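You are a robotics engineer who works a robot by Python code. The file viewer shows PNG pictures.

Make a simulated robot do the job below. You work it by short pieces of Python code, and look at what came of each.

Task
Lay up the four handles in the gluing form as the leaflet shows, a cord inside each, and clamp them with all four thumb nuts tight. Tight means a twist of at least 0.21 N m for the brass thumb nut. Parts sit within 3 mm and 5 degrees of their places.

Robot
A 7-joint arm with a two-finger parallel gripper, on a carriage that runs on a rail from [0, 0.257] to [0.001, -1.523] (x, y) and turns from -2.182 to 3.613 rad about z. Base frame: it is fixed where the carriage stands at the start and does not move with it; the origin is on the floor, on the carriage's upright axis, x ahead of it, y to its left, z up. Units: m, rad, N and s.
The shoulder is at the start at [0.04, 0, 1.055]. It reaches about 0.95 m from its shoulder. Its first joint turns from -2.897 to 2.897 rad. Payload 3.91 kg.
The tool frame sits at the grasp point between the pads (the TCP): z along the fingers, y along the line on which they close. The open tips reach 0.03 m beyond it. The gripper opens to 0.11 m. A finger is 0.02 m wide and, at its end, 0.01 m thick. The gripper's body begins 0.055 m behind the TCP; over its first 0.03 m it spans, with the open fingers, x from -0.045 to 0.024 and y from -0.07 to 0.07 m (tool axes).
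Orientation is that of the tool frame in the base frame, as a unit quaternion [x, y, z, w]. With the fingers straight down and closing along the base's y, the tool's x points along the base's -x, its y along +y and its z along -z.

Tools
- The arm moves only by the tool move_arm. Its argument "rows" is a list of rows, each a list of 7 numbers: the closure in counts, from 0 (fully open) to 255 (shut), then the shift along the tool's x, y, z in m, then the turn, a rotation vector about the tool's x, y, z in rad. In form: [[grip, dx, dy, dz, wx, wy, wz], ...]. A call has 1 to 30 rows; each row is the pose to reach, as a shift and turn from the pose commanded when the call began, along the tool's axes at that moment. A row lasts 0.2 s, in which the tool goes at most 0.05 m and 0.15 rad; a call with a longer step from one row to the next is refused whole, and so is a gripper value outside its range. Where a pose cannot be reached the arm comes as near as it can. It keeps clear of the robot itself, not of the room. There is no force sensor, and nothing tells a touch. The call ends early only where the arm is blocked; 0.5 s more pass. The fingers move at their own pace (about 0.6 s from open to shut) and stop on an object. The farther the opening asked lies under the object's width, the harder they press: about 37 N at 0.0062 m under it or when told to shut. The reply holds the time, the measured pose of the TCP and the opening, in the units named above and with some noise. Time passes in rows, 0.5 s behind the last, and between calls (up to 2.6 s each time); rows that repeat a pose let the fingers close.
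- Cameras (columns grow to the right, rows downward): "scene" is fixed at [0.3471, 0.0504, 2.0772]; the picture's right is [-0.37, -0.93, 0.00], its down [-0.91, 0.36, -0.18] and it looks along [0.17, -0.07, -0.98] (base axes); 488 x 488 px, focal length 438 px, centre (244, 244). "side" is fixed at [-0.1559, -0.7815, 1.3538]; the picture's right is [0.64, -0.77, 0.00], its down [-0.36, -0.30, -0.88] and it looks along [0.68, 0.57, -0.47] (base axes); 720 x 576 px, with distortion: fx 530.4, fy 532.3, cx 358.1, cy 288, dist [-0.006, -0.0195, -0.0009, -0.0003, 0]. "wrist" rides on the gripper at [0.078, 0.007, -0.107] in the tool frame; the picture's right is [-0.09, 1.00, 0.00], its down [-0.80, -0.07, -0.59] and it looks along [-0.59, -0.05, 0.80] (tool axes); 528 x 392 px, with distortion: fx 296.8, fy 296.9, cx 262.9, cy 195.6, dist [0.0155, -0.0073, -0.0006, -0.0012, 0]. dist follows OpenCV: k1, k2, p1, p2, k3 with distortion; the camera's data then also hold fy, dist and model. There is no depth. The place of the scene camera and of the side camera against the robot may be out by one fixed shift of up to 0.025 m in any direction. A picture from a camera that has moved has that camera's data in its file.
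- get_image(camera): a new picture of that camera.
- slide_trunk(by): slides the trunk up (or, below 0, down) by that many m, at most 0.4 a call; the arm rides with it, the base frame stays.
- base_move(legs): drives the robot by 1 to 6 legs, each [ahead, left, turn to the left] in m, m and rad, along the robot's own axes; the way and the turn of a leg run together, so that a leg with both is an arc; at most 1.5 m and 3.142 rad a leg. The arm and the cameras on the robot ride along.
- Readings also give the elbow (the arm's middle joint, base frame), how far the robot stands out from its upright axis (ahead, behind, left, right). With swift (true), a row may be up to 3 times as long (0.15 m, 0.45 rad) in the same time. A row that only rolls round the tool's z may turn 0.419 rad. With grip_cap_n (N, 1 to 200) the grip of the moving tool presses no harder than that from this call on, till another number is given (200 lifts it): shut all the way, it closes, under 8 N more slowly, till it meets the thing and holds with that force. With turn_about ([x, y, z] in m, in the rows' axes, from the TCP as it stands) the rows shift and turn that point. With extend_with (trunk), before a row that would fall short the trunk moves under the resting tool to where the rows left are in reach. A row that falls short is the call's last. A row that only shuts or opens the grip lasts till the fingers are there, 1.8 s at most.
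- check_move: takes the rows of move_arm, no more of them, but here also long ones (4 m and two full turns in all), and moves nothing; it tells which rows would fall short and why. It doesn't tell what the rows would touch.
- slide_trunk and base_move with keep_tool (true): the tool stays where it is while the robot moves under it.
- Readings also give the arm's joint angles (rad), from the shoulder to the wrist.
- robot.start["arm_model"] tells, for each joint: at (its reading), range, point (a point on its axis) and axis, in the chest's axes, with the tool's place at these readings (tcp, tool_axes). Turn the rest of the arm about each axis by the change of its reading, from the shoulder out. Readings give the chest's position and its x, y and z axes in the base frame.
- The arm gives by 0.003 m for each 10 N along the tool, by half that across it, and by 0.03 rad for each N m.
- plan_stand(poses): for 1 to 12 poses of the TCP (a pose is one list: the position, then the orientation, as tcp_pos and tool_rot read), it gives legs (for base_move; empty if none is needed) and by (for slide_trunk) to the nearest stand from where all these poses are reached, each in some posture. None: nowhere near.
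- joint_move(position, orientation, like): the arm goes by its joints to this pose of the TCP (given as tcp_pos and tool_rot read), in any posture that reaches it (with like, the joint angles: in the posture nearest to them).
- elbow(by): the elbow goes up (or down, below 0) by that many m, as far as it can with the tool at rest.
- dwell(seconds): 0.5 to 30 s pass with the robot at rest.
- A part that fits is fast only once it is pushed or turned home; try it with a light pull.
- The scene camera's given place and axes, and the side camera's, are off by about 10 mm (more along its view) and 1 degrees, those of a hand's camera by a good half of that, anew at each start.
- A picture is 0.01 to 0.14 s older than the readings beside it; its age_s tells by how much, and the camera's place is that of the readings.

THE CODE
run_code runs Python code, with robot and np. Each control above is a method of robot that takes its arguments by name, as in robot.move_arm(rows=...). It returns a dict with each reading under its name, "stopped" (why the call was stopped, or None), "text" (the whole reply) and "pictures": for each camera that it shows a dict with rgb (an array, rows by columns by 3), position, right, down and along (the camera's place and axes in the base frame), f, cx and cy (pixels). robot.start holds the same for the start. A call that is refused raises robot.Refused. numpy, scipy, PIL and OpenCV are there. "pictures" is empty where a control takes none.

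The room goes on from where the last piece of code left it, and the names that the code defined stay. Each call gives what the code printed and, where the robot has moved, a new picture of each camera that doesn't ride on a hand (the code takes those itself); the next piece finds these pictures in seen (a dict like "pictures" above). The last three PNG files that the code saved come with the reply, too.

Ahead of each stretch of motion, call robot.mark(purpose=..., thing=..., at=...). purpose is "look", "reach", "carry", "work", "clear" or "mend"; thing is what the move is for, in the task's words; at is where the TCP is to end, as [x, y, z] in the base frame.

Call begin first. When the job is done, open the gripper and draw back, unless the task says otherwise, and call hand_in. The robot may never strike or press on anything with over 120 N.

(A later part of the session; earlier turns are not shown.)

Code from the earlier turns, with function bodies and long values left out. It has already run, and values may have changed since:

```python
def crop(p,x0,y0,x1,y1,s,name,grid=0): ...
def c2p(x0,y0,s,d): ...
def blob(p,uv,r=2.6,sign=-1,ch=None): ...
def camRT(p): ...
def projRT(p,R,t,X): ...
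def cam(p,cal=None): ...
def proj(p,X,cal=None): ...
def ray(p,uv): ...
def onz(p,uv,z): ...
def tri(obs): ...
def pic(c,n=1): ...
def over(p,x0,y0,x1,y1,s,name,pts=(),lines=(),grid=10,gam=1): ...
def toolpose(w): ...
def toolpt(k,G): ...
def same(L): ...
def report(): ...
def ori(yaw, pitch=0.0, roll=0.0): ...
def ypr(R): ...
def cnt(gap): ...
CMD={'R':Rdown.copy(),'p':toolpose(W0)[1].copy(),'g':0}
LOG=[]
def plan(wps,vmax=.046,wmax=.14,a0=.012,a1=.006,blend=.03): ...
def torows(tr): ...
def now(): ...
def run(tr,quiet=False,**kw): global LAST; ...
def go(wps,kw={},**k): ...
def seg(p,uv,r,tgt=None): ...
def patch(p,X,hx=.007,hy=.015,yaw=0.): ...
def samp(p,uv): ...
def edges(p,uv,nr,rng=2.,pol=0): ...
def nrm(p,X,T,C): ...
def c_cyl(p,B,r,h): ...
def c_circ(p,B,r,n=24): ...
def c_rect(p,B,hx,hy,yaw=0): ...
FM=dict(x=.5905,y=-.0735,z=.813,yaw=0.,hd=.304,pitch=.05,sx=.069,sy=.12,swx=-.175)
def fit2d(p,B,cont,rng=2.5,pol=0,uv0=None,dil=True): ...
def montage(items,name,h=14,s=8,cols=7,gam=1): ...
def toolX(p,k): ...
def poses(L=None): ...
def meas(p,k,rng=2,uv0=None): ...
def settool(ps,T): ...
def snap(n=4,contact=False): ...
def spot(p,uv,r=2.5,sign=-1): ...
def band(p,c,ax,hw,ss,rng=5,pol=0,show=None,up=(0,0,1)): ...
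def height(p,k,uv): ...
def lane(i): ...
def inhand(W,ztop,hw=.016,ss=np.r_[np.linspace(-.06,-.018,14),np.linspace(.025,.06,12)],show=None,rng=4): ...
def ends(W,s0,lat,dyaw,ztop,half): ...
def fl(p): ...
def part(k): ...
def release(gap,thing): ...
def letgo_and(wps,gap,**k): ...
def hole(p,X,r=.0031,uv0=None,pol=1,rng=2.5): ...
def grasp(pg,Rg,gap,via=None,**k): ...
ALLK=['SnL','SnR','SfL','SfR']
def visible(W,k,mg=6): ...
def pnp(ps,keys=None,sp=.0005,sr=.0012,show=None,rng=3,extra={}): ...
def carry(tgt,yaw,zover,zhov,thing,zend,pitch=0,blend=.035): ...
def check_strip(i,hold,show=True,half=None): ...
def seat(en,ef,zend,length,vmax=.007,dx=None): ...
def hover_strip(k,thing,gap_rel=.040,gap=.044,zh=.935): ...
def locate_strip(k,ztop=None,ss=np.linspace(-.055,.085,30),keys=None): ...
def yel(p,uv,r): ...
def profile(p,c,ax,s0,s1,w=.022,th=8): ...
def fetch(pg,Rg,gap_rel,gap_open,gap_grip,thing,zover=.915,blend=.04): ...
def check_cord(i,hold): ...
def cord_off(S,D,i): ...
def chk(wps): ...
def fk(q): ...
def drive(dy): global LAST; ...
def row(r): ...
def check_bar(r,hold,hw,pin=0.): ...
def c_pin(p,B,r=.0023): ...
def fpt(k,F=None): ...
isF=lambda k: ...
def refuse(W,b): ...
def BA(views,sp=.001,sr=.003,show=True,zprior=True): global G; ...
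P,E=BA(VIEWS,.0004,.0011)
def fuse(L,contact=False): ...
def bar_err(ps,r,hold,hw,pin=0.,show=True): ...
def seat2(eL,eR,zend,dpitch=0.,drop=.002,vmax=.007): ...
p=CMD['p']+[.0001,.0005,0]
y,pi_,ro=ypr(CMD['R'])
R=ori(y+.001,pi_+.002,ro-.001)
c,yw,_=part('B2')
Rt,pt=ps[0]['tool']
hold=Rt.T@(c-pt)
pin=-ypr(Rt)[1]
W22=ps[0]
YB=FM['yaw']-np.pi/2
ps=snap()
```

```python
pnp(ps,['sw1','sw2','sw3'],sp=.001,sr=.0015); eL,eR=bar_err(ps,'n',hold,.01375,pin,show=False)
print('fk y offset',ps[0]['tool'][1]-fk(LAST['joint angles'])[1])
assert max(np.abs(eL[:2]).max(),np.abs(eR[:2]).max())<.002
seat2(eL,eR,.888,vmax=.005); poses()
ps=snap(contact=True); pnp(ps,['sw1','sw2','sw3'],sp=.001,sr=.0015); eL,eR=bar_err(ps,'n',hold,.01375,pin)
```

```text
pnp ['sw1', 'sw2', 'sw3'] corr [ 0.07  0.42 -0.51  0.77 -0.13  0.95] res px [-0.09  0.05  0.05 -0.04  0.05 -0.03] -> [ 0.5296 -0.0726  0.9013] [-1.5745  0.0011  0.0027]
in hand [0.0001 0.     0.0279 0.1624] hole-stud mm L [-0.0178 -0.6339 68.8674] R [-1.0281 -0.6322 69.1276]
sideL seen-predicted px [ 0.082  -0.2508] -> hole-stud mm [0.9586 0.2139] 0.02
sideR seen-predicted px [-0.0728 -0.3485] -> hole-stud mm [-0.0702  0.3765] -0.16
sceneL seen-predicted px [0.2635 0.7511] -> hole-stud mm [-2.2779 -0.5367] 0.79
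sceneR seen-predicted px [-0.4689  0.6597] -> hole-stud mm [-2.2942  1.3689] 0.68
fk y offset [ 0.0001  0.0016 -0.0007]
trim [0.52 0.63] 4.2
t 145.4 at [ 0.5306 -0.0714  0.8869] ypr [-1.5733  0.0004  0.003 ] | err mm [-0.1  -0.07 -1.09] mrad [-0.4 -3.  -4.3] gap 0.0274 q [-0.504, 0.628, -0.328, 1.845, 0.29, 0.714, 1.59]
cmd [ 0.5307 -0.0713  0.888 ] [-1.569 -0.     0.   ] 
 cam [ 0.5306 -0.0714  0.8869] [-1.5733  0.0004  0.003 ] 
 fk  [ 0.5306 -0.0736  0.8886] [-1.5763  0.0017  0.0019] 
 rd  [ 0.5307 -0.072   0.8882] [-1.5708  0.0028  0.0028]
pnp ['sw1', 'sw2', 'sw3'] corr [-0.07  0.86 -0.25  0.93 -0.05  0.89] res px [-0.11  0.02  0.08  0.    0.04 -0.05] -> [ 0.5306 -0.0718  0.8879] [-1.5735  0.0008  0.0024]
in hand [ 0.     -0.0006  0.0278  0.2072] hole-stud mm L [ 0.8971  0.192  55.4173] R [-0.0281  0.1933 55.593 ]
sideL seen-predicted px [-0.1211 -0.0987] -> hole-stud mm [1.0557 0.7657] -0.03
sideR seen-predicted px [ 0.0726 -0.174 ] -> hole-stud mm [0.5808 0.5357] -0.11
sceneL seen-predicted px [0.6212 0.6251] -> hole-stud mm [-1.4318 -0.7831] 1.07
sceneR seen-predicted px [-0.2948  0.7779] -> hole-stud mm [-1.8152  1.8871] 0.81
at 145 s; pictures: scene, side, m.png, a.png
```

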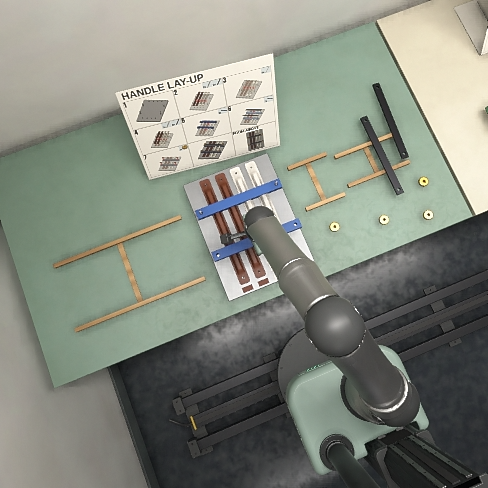

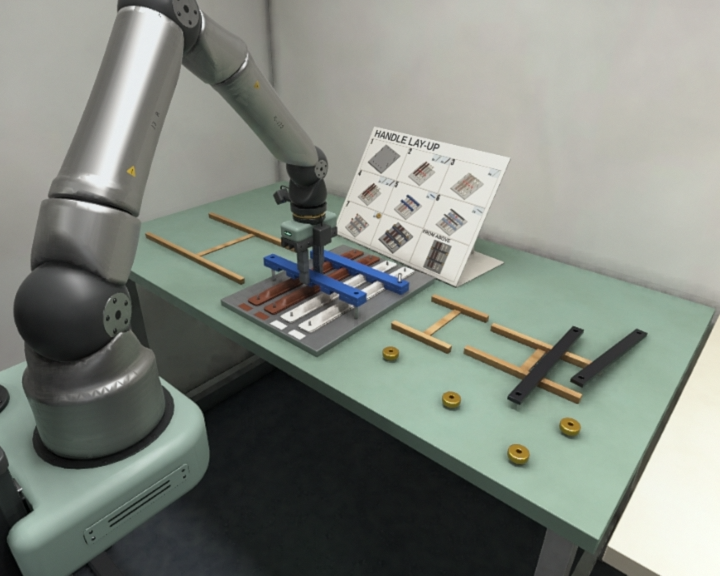

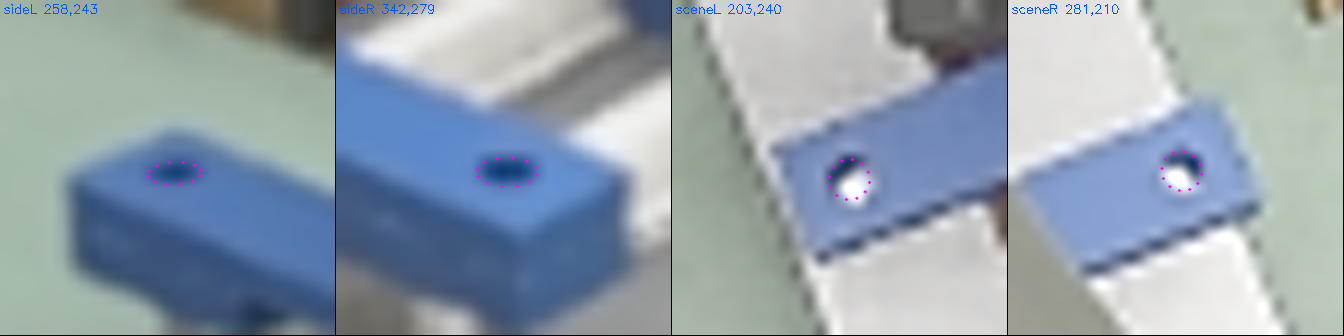

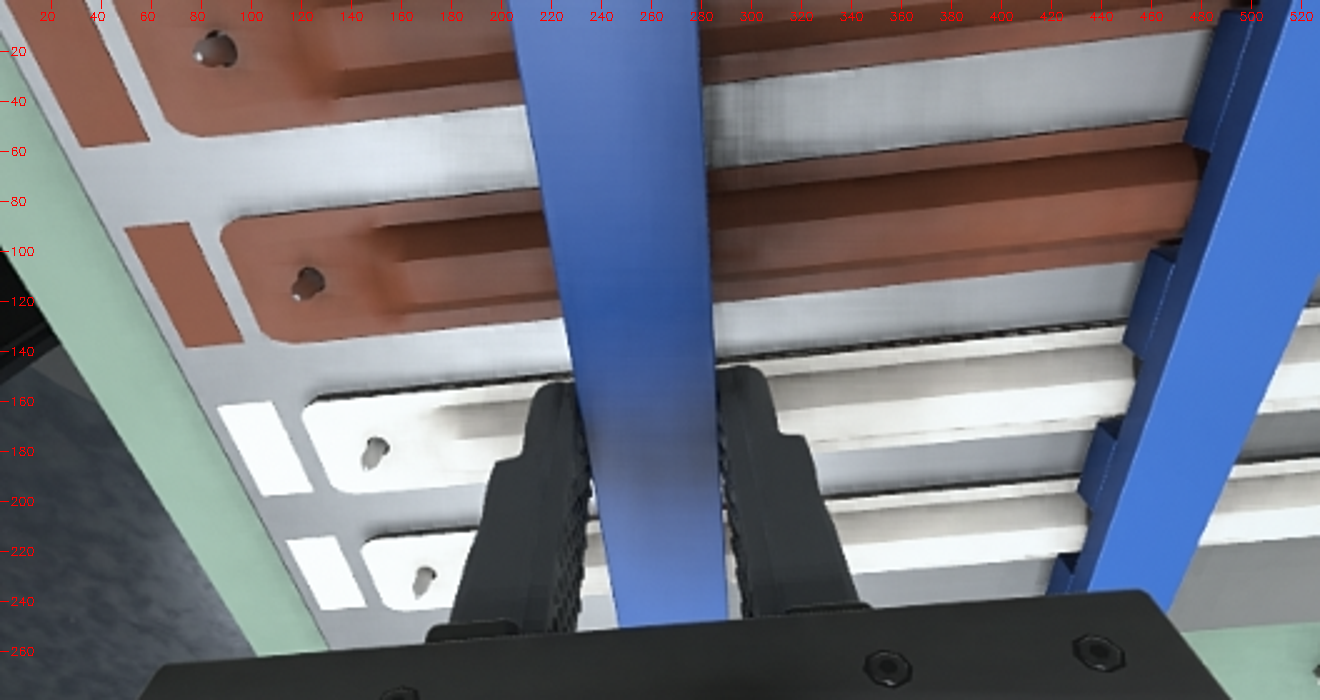

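```python
p=CMD['p']+[-.0003,-.0002,0]
go([([p[0],p[1],.8566],CMD['R'],CMD['g'])],vmax=.009,wmax=.03); poses()
ps=snap(contact=True); pnp(ps,['sw1','sw2','sw3'],sp=.001,sr=.0015); eL,eR=bar_err(ps,'n',hold,.01375,pin,show=False); crop(ps[2],240,215,420,345,8,'b.png',10)
for k in ('K1','K2'): print(k,part(k))
uv,dl,ct=hole(W22,P['K2n'],.0048,rng=4,pol=0); print((onz(W22,uv,P['K2n'][2])-P['K2n'])*1e3)
print(profile(W22,part('K1')[0],P['K1f']-P['K1n'],-.03,.02,th=10),profile(W22,part('K2')[0],P['K2f']-P['K2n'],-.09,-.06,th=10))
```

```text
t 146.6 at [ 0.5318 -0.0713  0.8693] ypr [-1.5738 -0.0099  0.0071] | err mm [ 1.4   0.23 12.69] mrad [ 9.9 -7.1 -4.8] gap 0.0274 q [-0.483, 0.661, -0.307, 1.848, 0.312, 0.672, 1.567]
cmd [ 0.5304 -0.0715  0.8566] [-1.569 -0.     0.   ] 
 cam [ 0.5318 -0.0713  0.8693] [-1.5738 -0.0099  0.0071] 
 fk  [ 0.5323 -0.074   0.8701] [-1.575  -0.0073  0.0059] 
 rd  [ 0.5295 -0.0724  0.8704] [-1.5736 -0.0085  0.0085]
pnp ['sw1', 'sw2', 'sw3'] corr [-1.1   0.22  0.1   1.07  0.12  0.77] res px [-0.12  0.01  0.15  0.07 -0.01 -0.11] -> [ 0.5302 -0.0727  0.8701] [-1.5737 -0.0092  0.0066]
in hand [0.0004 0.0129 0.0286 0.1695] hole-stud mm L [-0.6111 -0.5807 38.8513] R [ 1.6569 -0.5788 36.6654]
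sideR seen-predicted px [-0.8834 -0.0813] -> hole-stud mm [0.7651 0.8973] 0.26
sceneL seen-predicted px [-0.3312 -0.4401] -> hole-stud mm [ 0.9354 -0.168 ] 0.95
sceneR seen-predicted px [0.402  0.1461] -> hole-stud mm [ 0.8153 -1.4971] 0.82
K1 (array([ 0.6401, -0.5379,  0.822 ]), np.float64(0.0011878206025120715), np.float64(0.00041480563070264725))
K2 (array([ 0.7361, -0.6138,  0.8185]), np.float64(-0.11631786997448826), np.float64(-0.07881868120684897))
[ 0.1941 -0.6413  0.    ]
[(-11.9, 11), (-11.0, -86), (-10.05, 10), (10.4, -26), (11.2, 13)] [(-12.2, 13), (-11.1, -118), (-9.95, 12), (10.6, -20), (16.25, 22)]
at 147 s; pictures: scene, side, b.png
```

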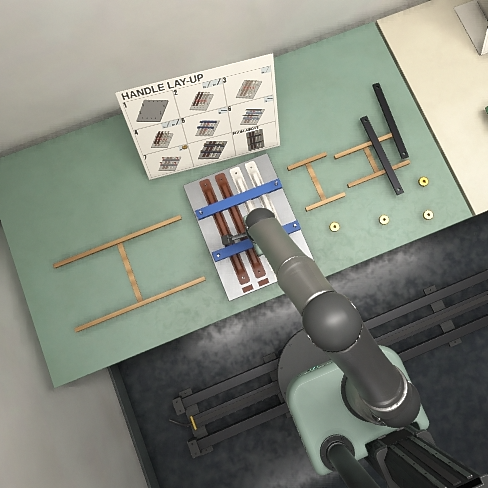

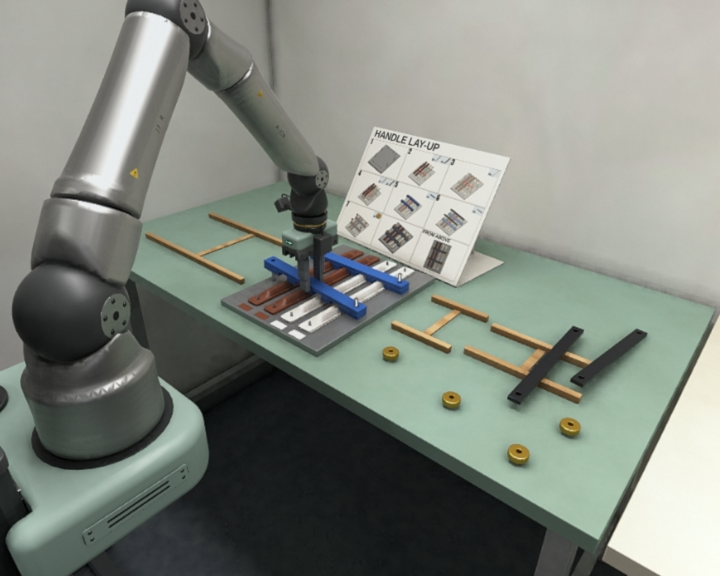

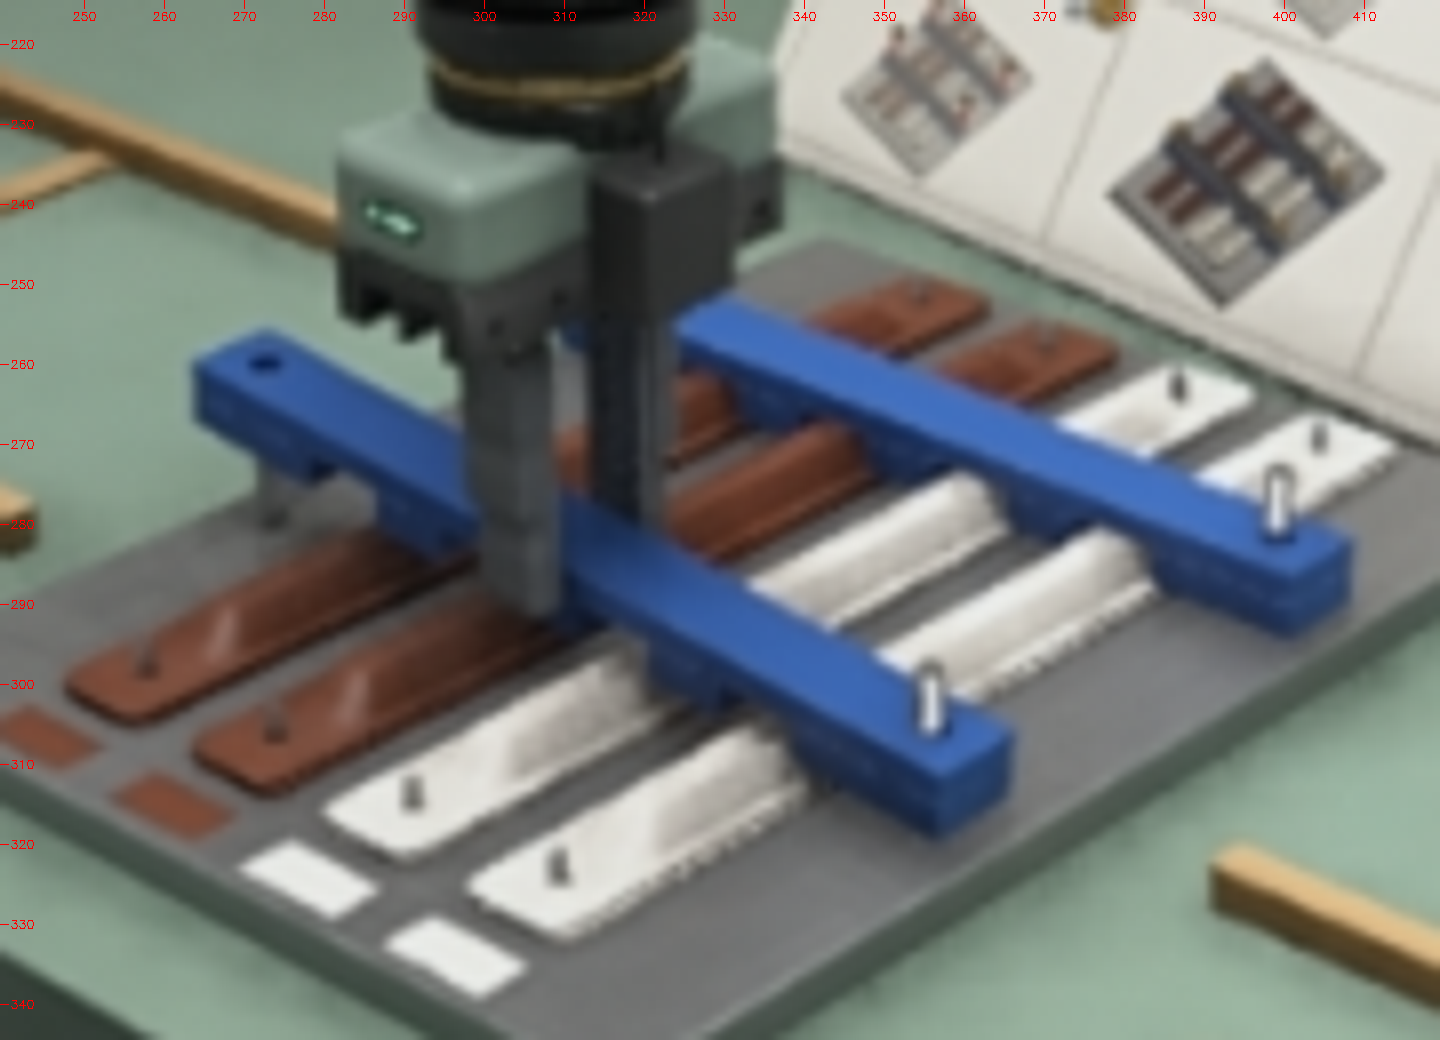

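```python
W,S,D=ps
uvL=spot(D,(272.5,259.7),3); print(uvL,height(D,'SnL',uvL)); 
for z in(.045,.05,.055): print(z,onz(D,uvL,FM['z']+z)-fpt('SnL'))
crop(D,250,245,300,290,22,'a.png',5,); crop(S,195,205,320,280,12,'b.png',10); crop(W,0,0,528,280,2.5,'c.png',20)
Rt,pt=W['tool']
for ss in(np.linspace(-.06,-.04,8),np.linspace(-.035,-.018,8),np.linspace(.025,.06,8)): print(ss.mean(),inhand(W,hold[2],.01375,ss=ss,rng=7))
```

```text
[272.4 260. ] (np.float64(0.0485), np.float64(0.36814932072690504))
0.045 [0.0053 0.0052 0.045 ]
0.05 [-0.0014 -0.003   0.05  ]
0.055 [-0.0082 -0.0112  0.055 ]
-0.049999999999999996 [0.0005 0.0132 0.0287 0.135 ]
-0.026500000000000003 [0.0002 0.0072 0.0285 0.1592]
0.042499999999999996 [-0.0006  0.0552  0.0297  0.3648]
at 147 s; pictures: a.png, b.png, c.png
```

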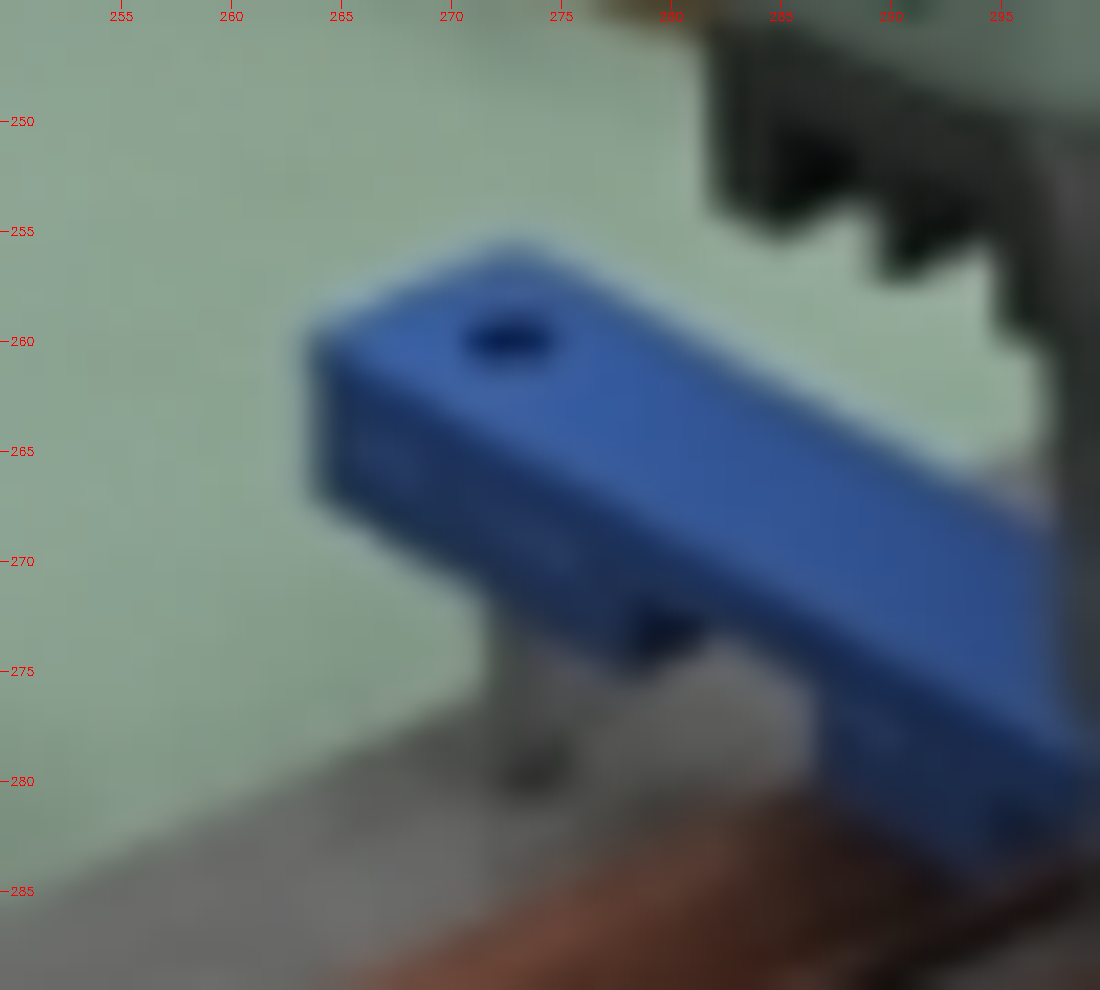

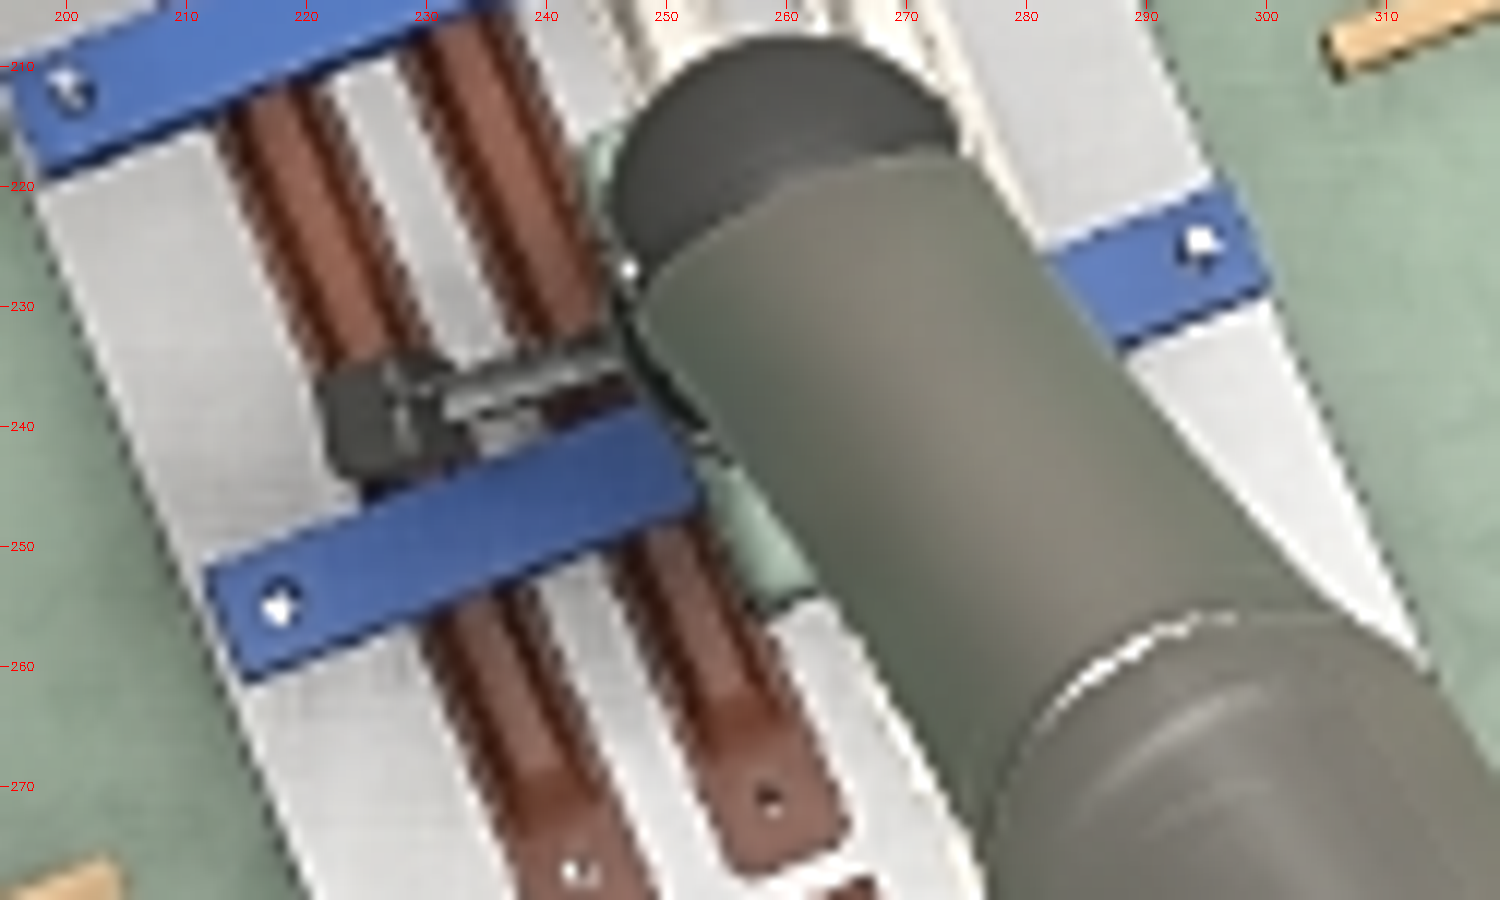

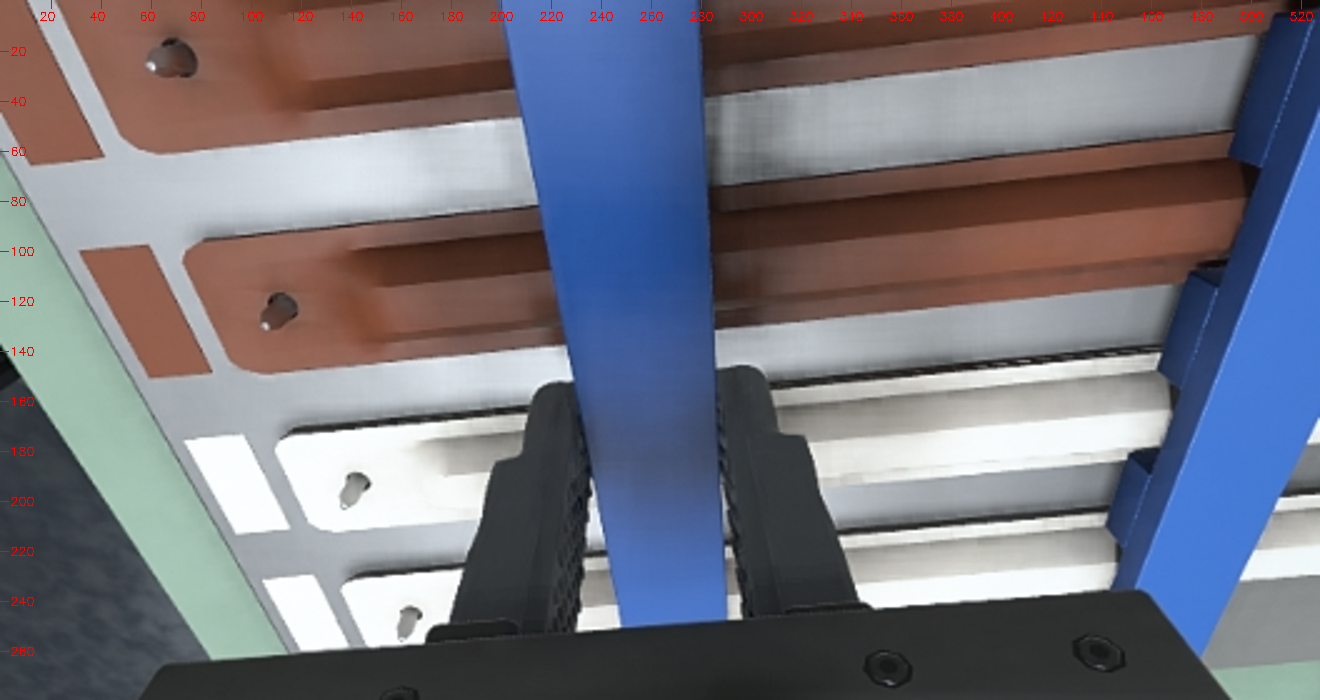

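```python
robot.mark(purpose='mend',thing='second blue caul',at=[.5300,-.0700,.881])
g=CMD['g']; y0=ypr(CMD['R'])[0]
hold=np.array([-.0017,0,.018]); Rl=ori(y0+.002,.081,-.002); C=row('n')+[-.0001,0,.0483]; pl=C-Rl@hold; print(pl)
go([([.5301,-.0718,.8700],ori(y0,-.002),g),(pl,Rl,g)],vmax=.007,wmax=.025,blend=.002); poses()
ps=snap(contact=True); pnp(ps,['sw1','sw2','sw3'],sp=.001,sr=.0015); W,S,D=ps
def holes_seen(ps,r,zg):
    W,S,D=ps; it=[]
    for k in 'LR':
        X=fpt(f'S{r}{k}')+[0,0,zg]; uv=spot(D,proj(D,X)[0],4); z,e=height(D,f'S{r}{k}',uv)
        print(k,'height',round(z*1e3,1),'px off axis',np.round(uv-proj(D,fpt(f'S{r}{k}')+[0,0,z])[0],2)); it+=[(D,k,uv,c_circ(D,X,.0048,12)[0]),(S,k,proj(S,X)[0],c_circ(S,X,.0048,12)[0])]
    montage(it,'m.png',h=14,s=12,cols=4,gam=.7)
holes_seen(ps,'n',.0485)
print(np.array(band(W,row('n')+[0,0,.0485],[np.cos(YB),np.sin(YB),0],.01375,np.r_[np.linspace(-.06,-.018,14),np.linspace(.025,.06,12)],rng=4)))
crop(D,240,215,420,345,8,'b.png',10); crop(W,0,0,528,280,2.5,'c.png',20)
```

```text
[ 0.5301 -0.07    0.8807]
t 148.2 at [ 0.5307 -0.0682  0.88  ] ypr [-1.5719  0.081   0.001 ] | err mm [ 0.59  1.84 -0.69] mrad [-0.  -3.  -4.7] gap 0.0274 q [-0.581, 0.661, -0.384, 1.829, 0.232, 0.723, 1.669]
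cmd [ 0.5301 -0.07    0.8807] [-1.567  0.081 -0.002] 
 cam [ 0.5307 -0.0682  0.88  ] [-1.5719  0.081   0.001 ] 
 fk  [ 0.5301 -0.0708  0.8818] [-1.5763  0.0822  0.0011] 
 rd  [ 0.5293 -0.07    0.8813] [-1.5722  0.0849  0.0001]
pnp ['sw1', 'sw2', 'sw3'] corr [-0.21  0.11 -0.27  0.96 -0.04  0.98] res px [-0.12  0.05  0.13 -0.01  0.01 -0.05] -> [ 0.5298 -0.0699  0.881 ] [-1.5735  0.0817  0.0009]
L height 55.6 px off axis [ 0.22 -0.02]
R height 49.0 px off axis [0.8  0.03]
[-0.0003  0.0019  0.0282  0.3241]
at 148 s; pictures: scene, side, m.png, b.png, c.png
```

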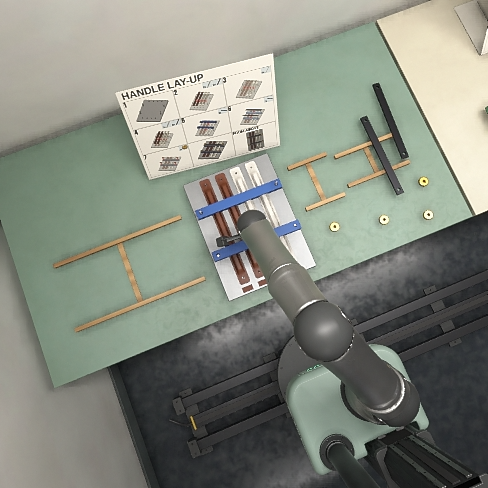

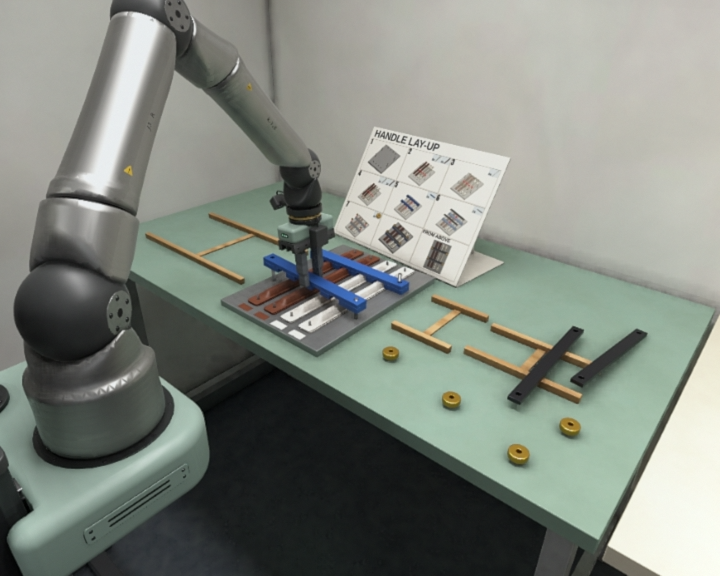

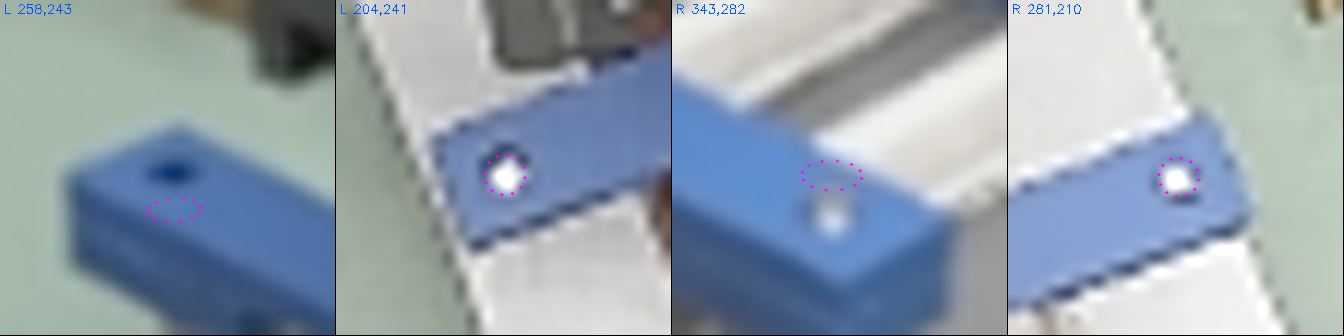

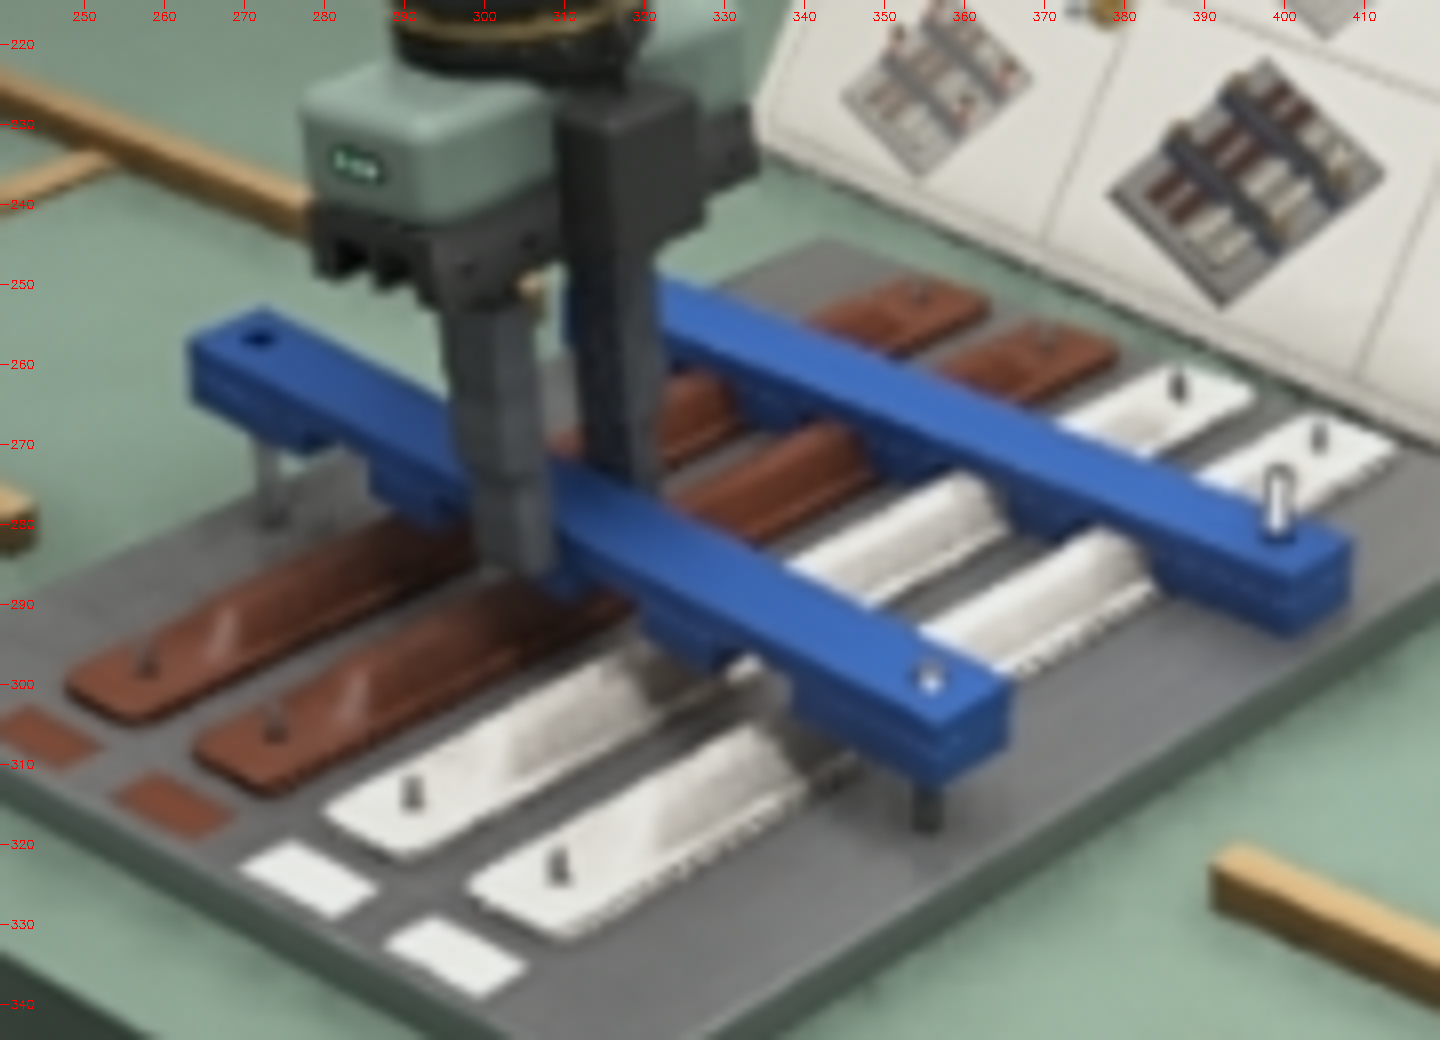

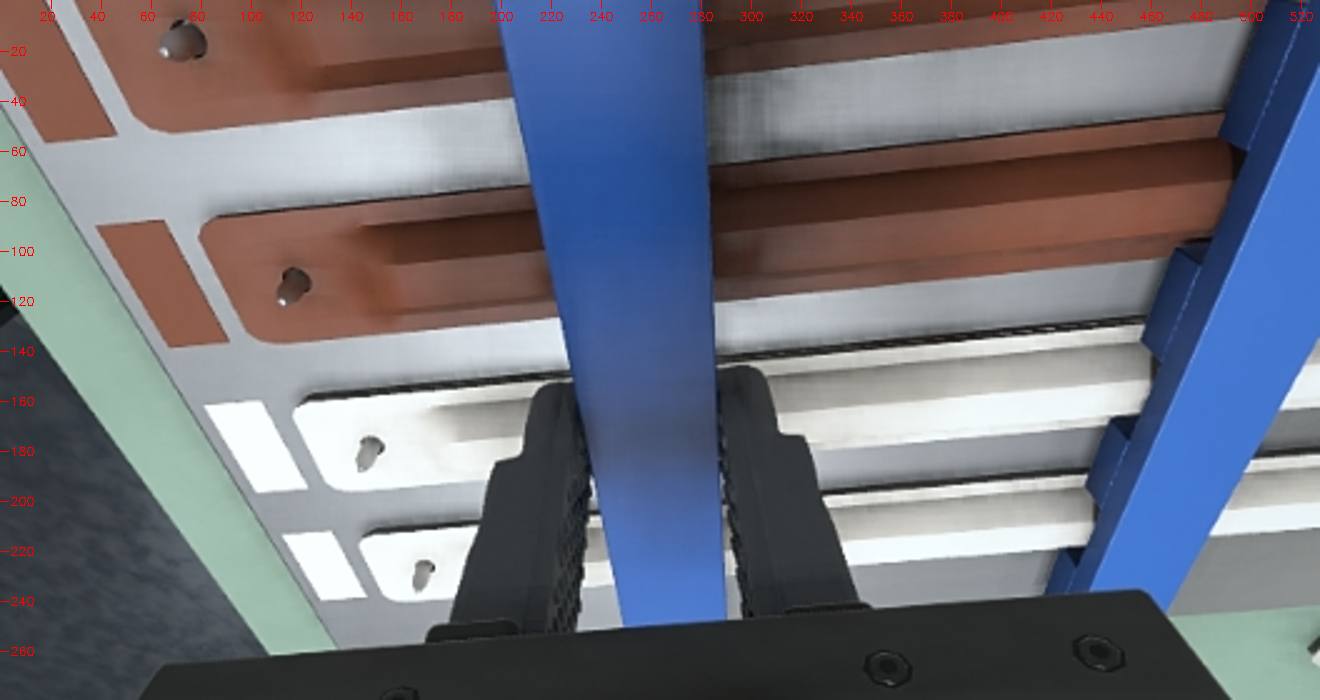

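```python
R2=ori(-1.568,.142,-.002); p2=np.array([.5302,-.0686,.8734])
go([(p2,R2,g)],vmax=.004,wmax=.016); poses()
ps=snap(contact=True); pnp(ps,['sw1','sw2','sw3'],sp=.001,sr=.0015); W,S,D=ps
holes_seen(ps,'n',.041)
ax=[np.cos(YB),np.sin(YB),0]
for ss in(np.linspace(-.06,-.03,12),np.linspace(.025,.06,12)): print(np.array(band(W,row('n')+[0,0,.041],ax,.01375,ss,rng=4)))
crop(D,240,215,420,345,8,'b.png',10); crop(W,0,0,528,280,2.5,'c.png',20)
```

```text
t 149.6 at [ 0.529  -0.0672  0.873 ] ypr [-1.5698  0.1419 -0.0032] | err mm [-1.25  1.4  -0.44] mrad [ 0.1  1.2 -2. ] gap 0.0274 q [-0.63, 0.695, -0.421, 1.815, 0.192, 0.733, 1.719]
cmd [ 0.5302 -0.0686  0.8734] [-1.568  0.142 -0.002] 
 cam [ 0.529  -0.0672  0.873 ] [-1.5698  0.1419 -0.0032] 
 fk  [ 0.5295 -0.0707  0.8737] [-1.5727  0.1445 -0.0049] 
 rd  [ 0.5297 -0.0694  0.8728] [-1.5706  0.1416 -0.0029]
pnp ['sw1', 'sw2', 'sw3'] corr [ 0.34  0.66 -0.37  1.04 -0.13  1.26] res px [-0.12  0.05  0.1  -0.05  0.04 -0.02] -> [ 0.5298 -0.0689  0.8729] [-1.5704  0.1422 -0.0039]
L height 45.0 px off axis [ 1.82 -0.13]
R height 41.7 px off axis [2.2  0.02]
[-0.0002  0.0031  0.0278  0.1409]
[-0.0003 -0.003   0.0281  0.1007]
at 150 s; pictures: scene, side, m.png, b.png, c.png
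```

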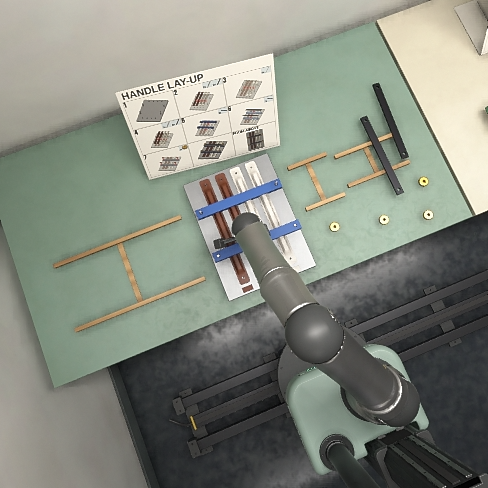

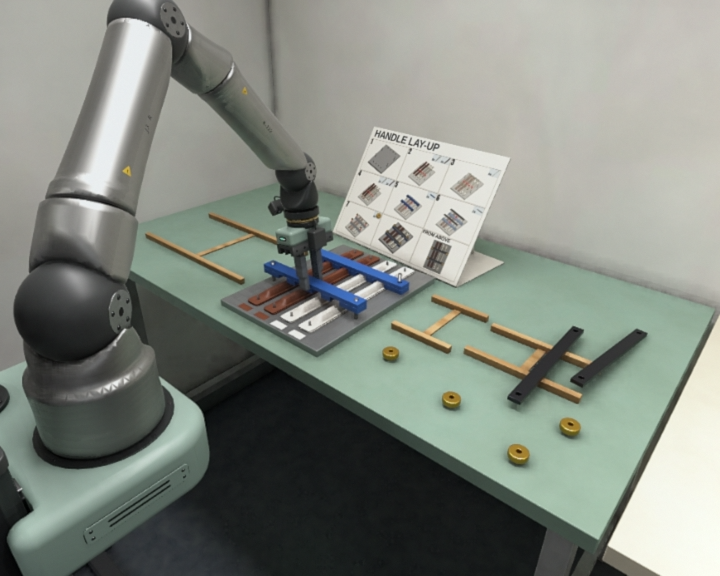

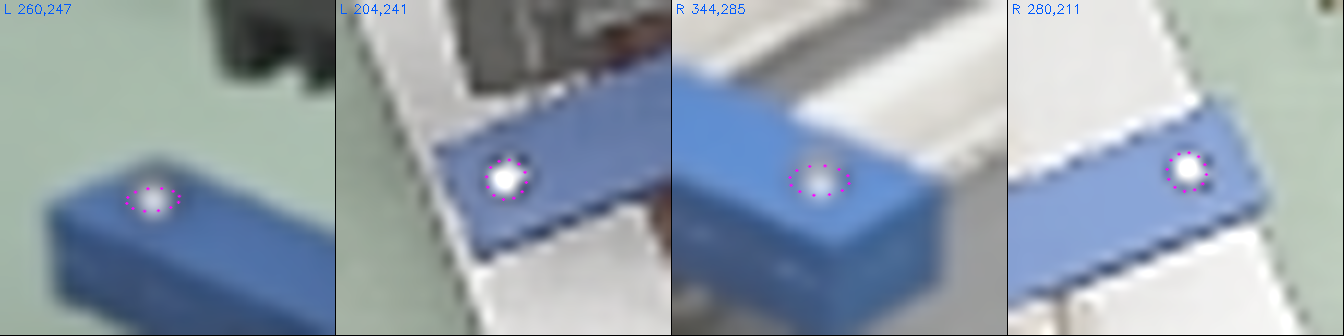

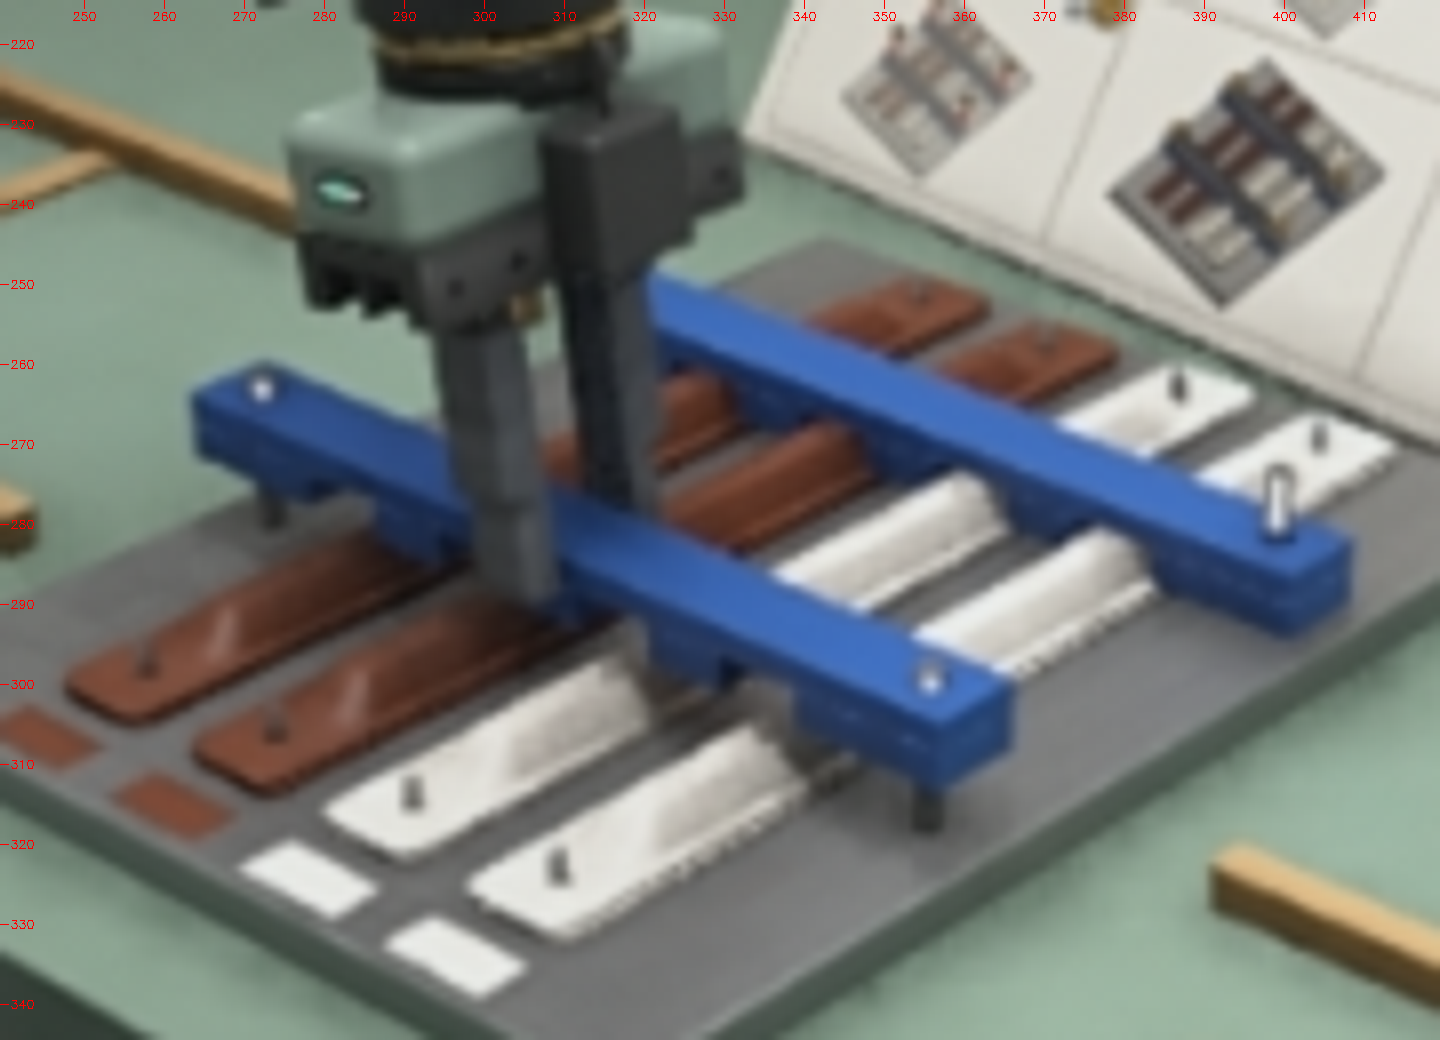

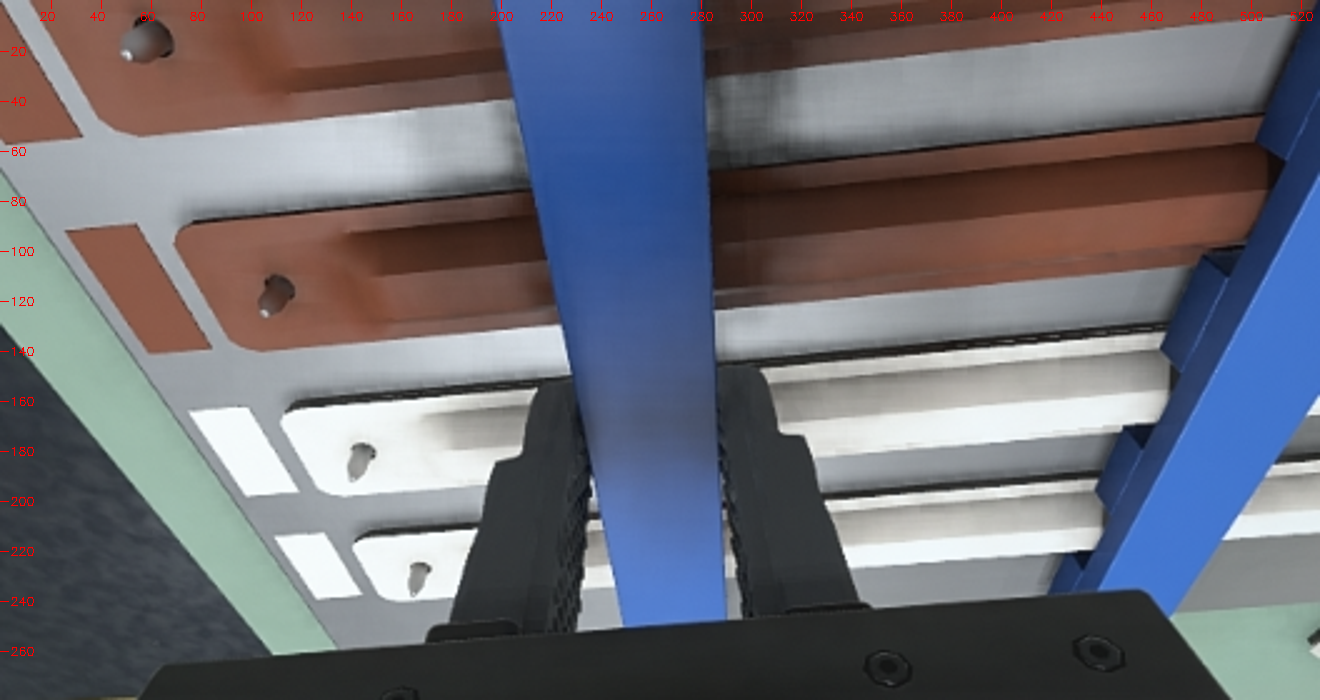

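```python
robot.mark(purpose='carry',thing='second blue caul',at=[.5303,-.0686,.8575])
go([([.5304,-.0686,.8655],R2,g)],vmax=.004,wmax=.016)
T=fuse(LOG[-1],True); print('z lag mm',(T[1][2]-CMD['p'][2])*1e3)
ps=snap(contact=True); holes_seen(ps,'n',.033)
if T[1][2]-CMD['p'][2]<.0012:
    go([([.5304,-.0686,.8572],R2,g)],vmax=.004,wmax=.016); poses()
ps=snap(contact=True); pnp(ps,['sw1','sw2','sw3'],sp=.001,sr=.0015); W,S,D=ps
for ss in(np.linspace(-.06,-.03,12),np.linspace(.025,.06,12)): print(np.array(band(W,row('n')+[0,0,.0252],ax,.01375,ss,rng=4)))
over(D,240,215,420,345,8,'b.png',proj(D,[fpt(k)+[0,0,.0252] for k in ALLK]))
```

```text
t 150.6 at [ 0.5296 -0.0674  0.864 ] ypr [-1.57    0.1414 -0.0021] | err mm [-0.75  1.24 -1.48] mrad [ 0.6  0.1 -2. ] gap 0.0274 q [-0.625, 0.71, -0.414, 1.815, 0.199, 0.716, 1.716]
z lag mm -0.2735701177953853
L height 36.5 px off axis [ 2.11 -0.15]
R height 33.5 px off axis [2.2  0.03]
t 151.5 at [ 0.5299 -0.0679  0.8565] ypr [-1.572   0.1415 -0.0021] | err mm [-0.53  0.65 -0.68] mrad [ 0.5  0.1 -4. ] gap 0.0274 q [-0.621, 0.724, -0.408, 1.815, 0.204, 0.702, 1.714]
cmd [ 0.5304 -0.0686  0.8572] [-1.568  0.142 -0.002] 
 cam [ 0.5299 -0.0679  0.8565] [-1.572   0.1415 -0.0021] 
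 fk  [ 0.53   -0.0697  0.8581] [-1.5719  0.1423 -0.0035] 
 rd  [ 0.5292 -0.0687  0.8567] [-1.5706  0.1416 -0.0029]
pnp ['sw1', 'sw2', 'sw3'] corr [ 0.32  0.1  -0.35  0.72 -0.12  0.91] res px [-0.08  0.06  0.08 -0.09  0.02  0.01] -> [ 0.5301 -0.0689  0.857 ] [-1.5707  0.1413 -0.003 ]
[-0.0001 -0.0001  0.0277  0.1034]
[-0.0002  0.0001  0.0278  0.2243]
at 151 s; pictures: scene, side, m.png, b.png
```

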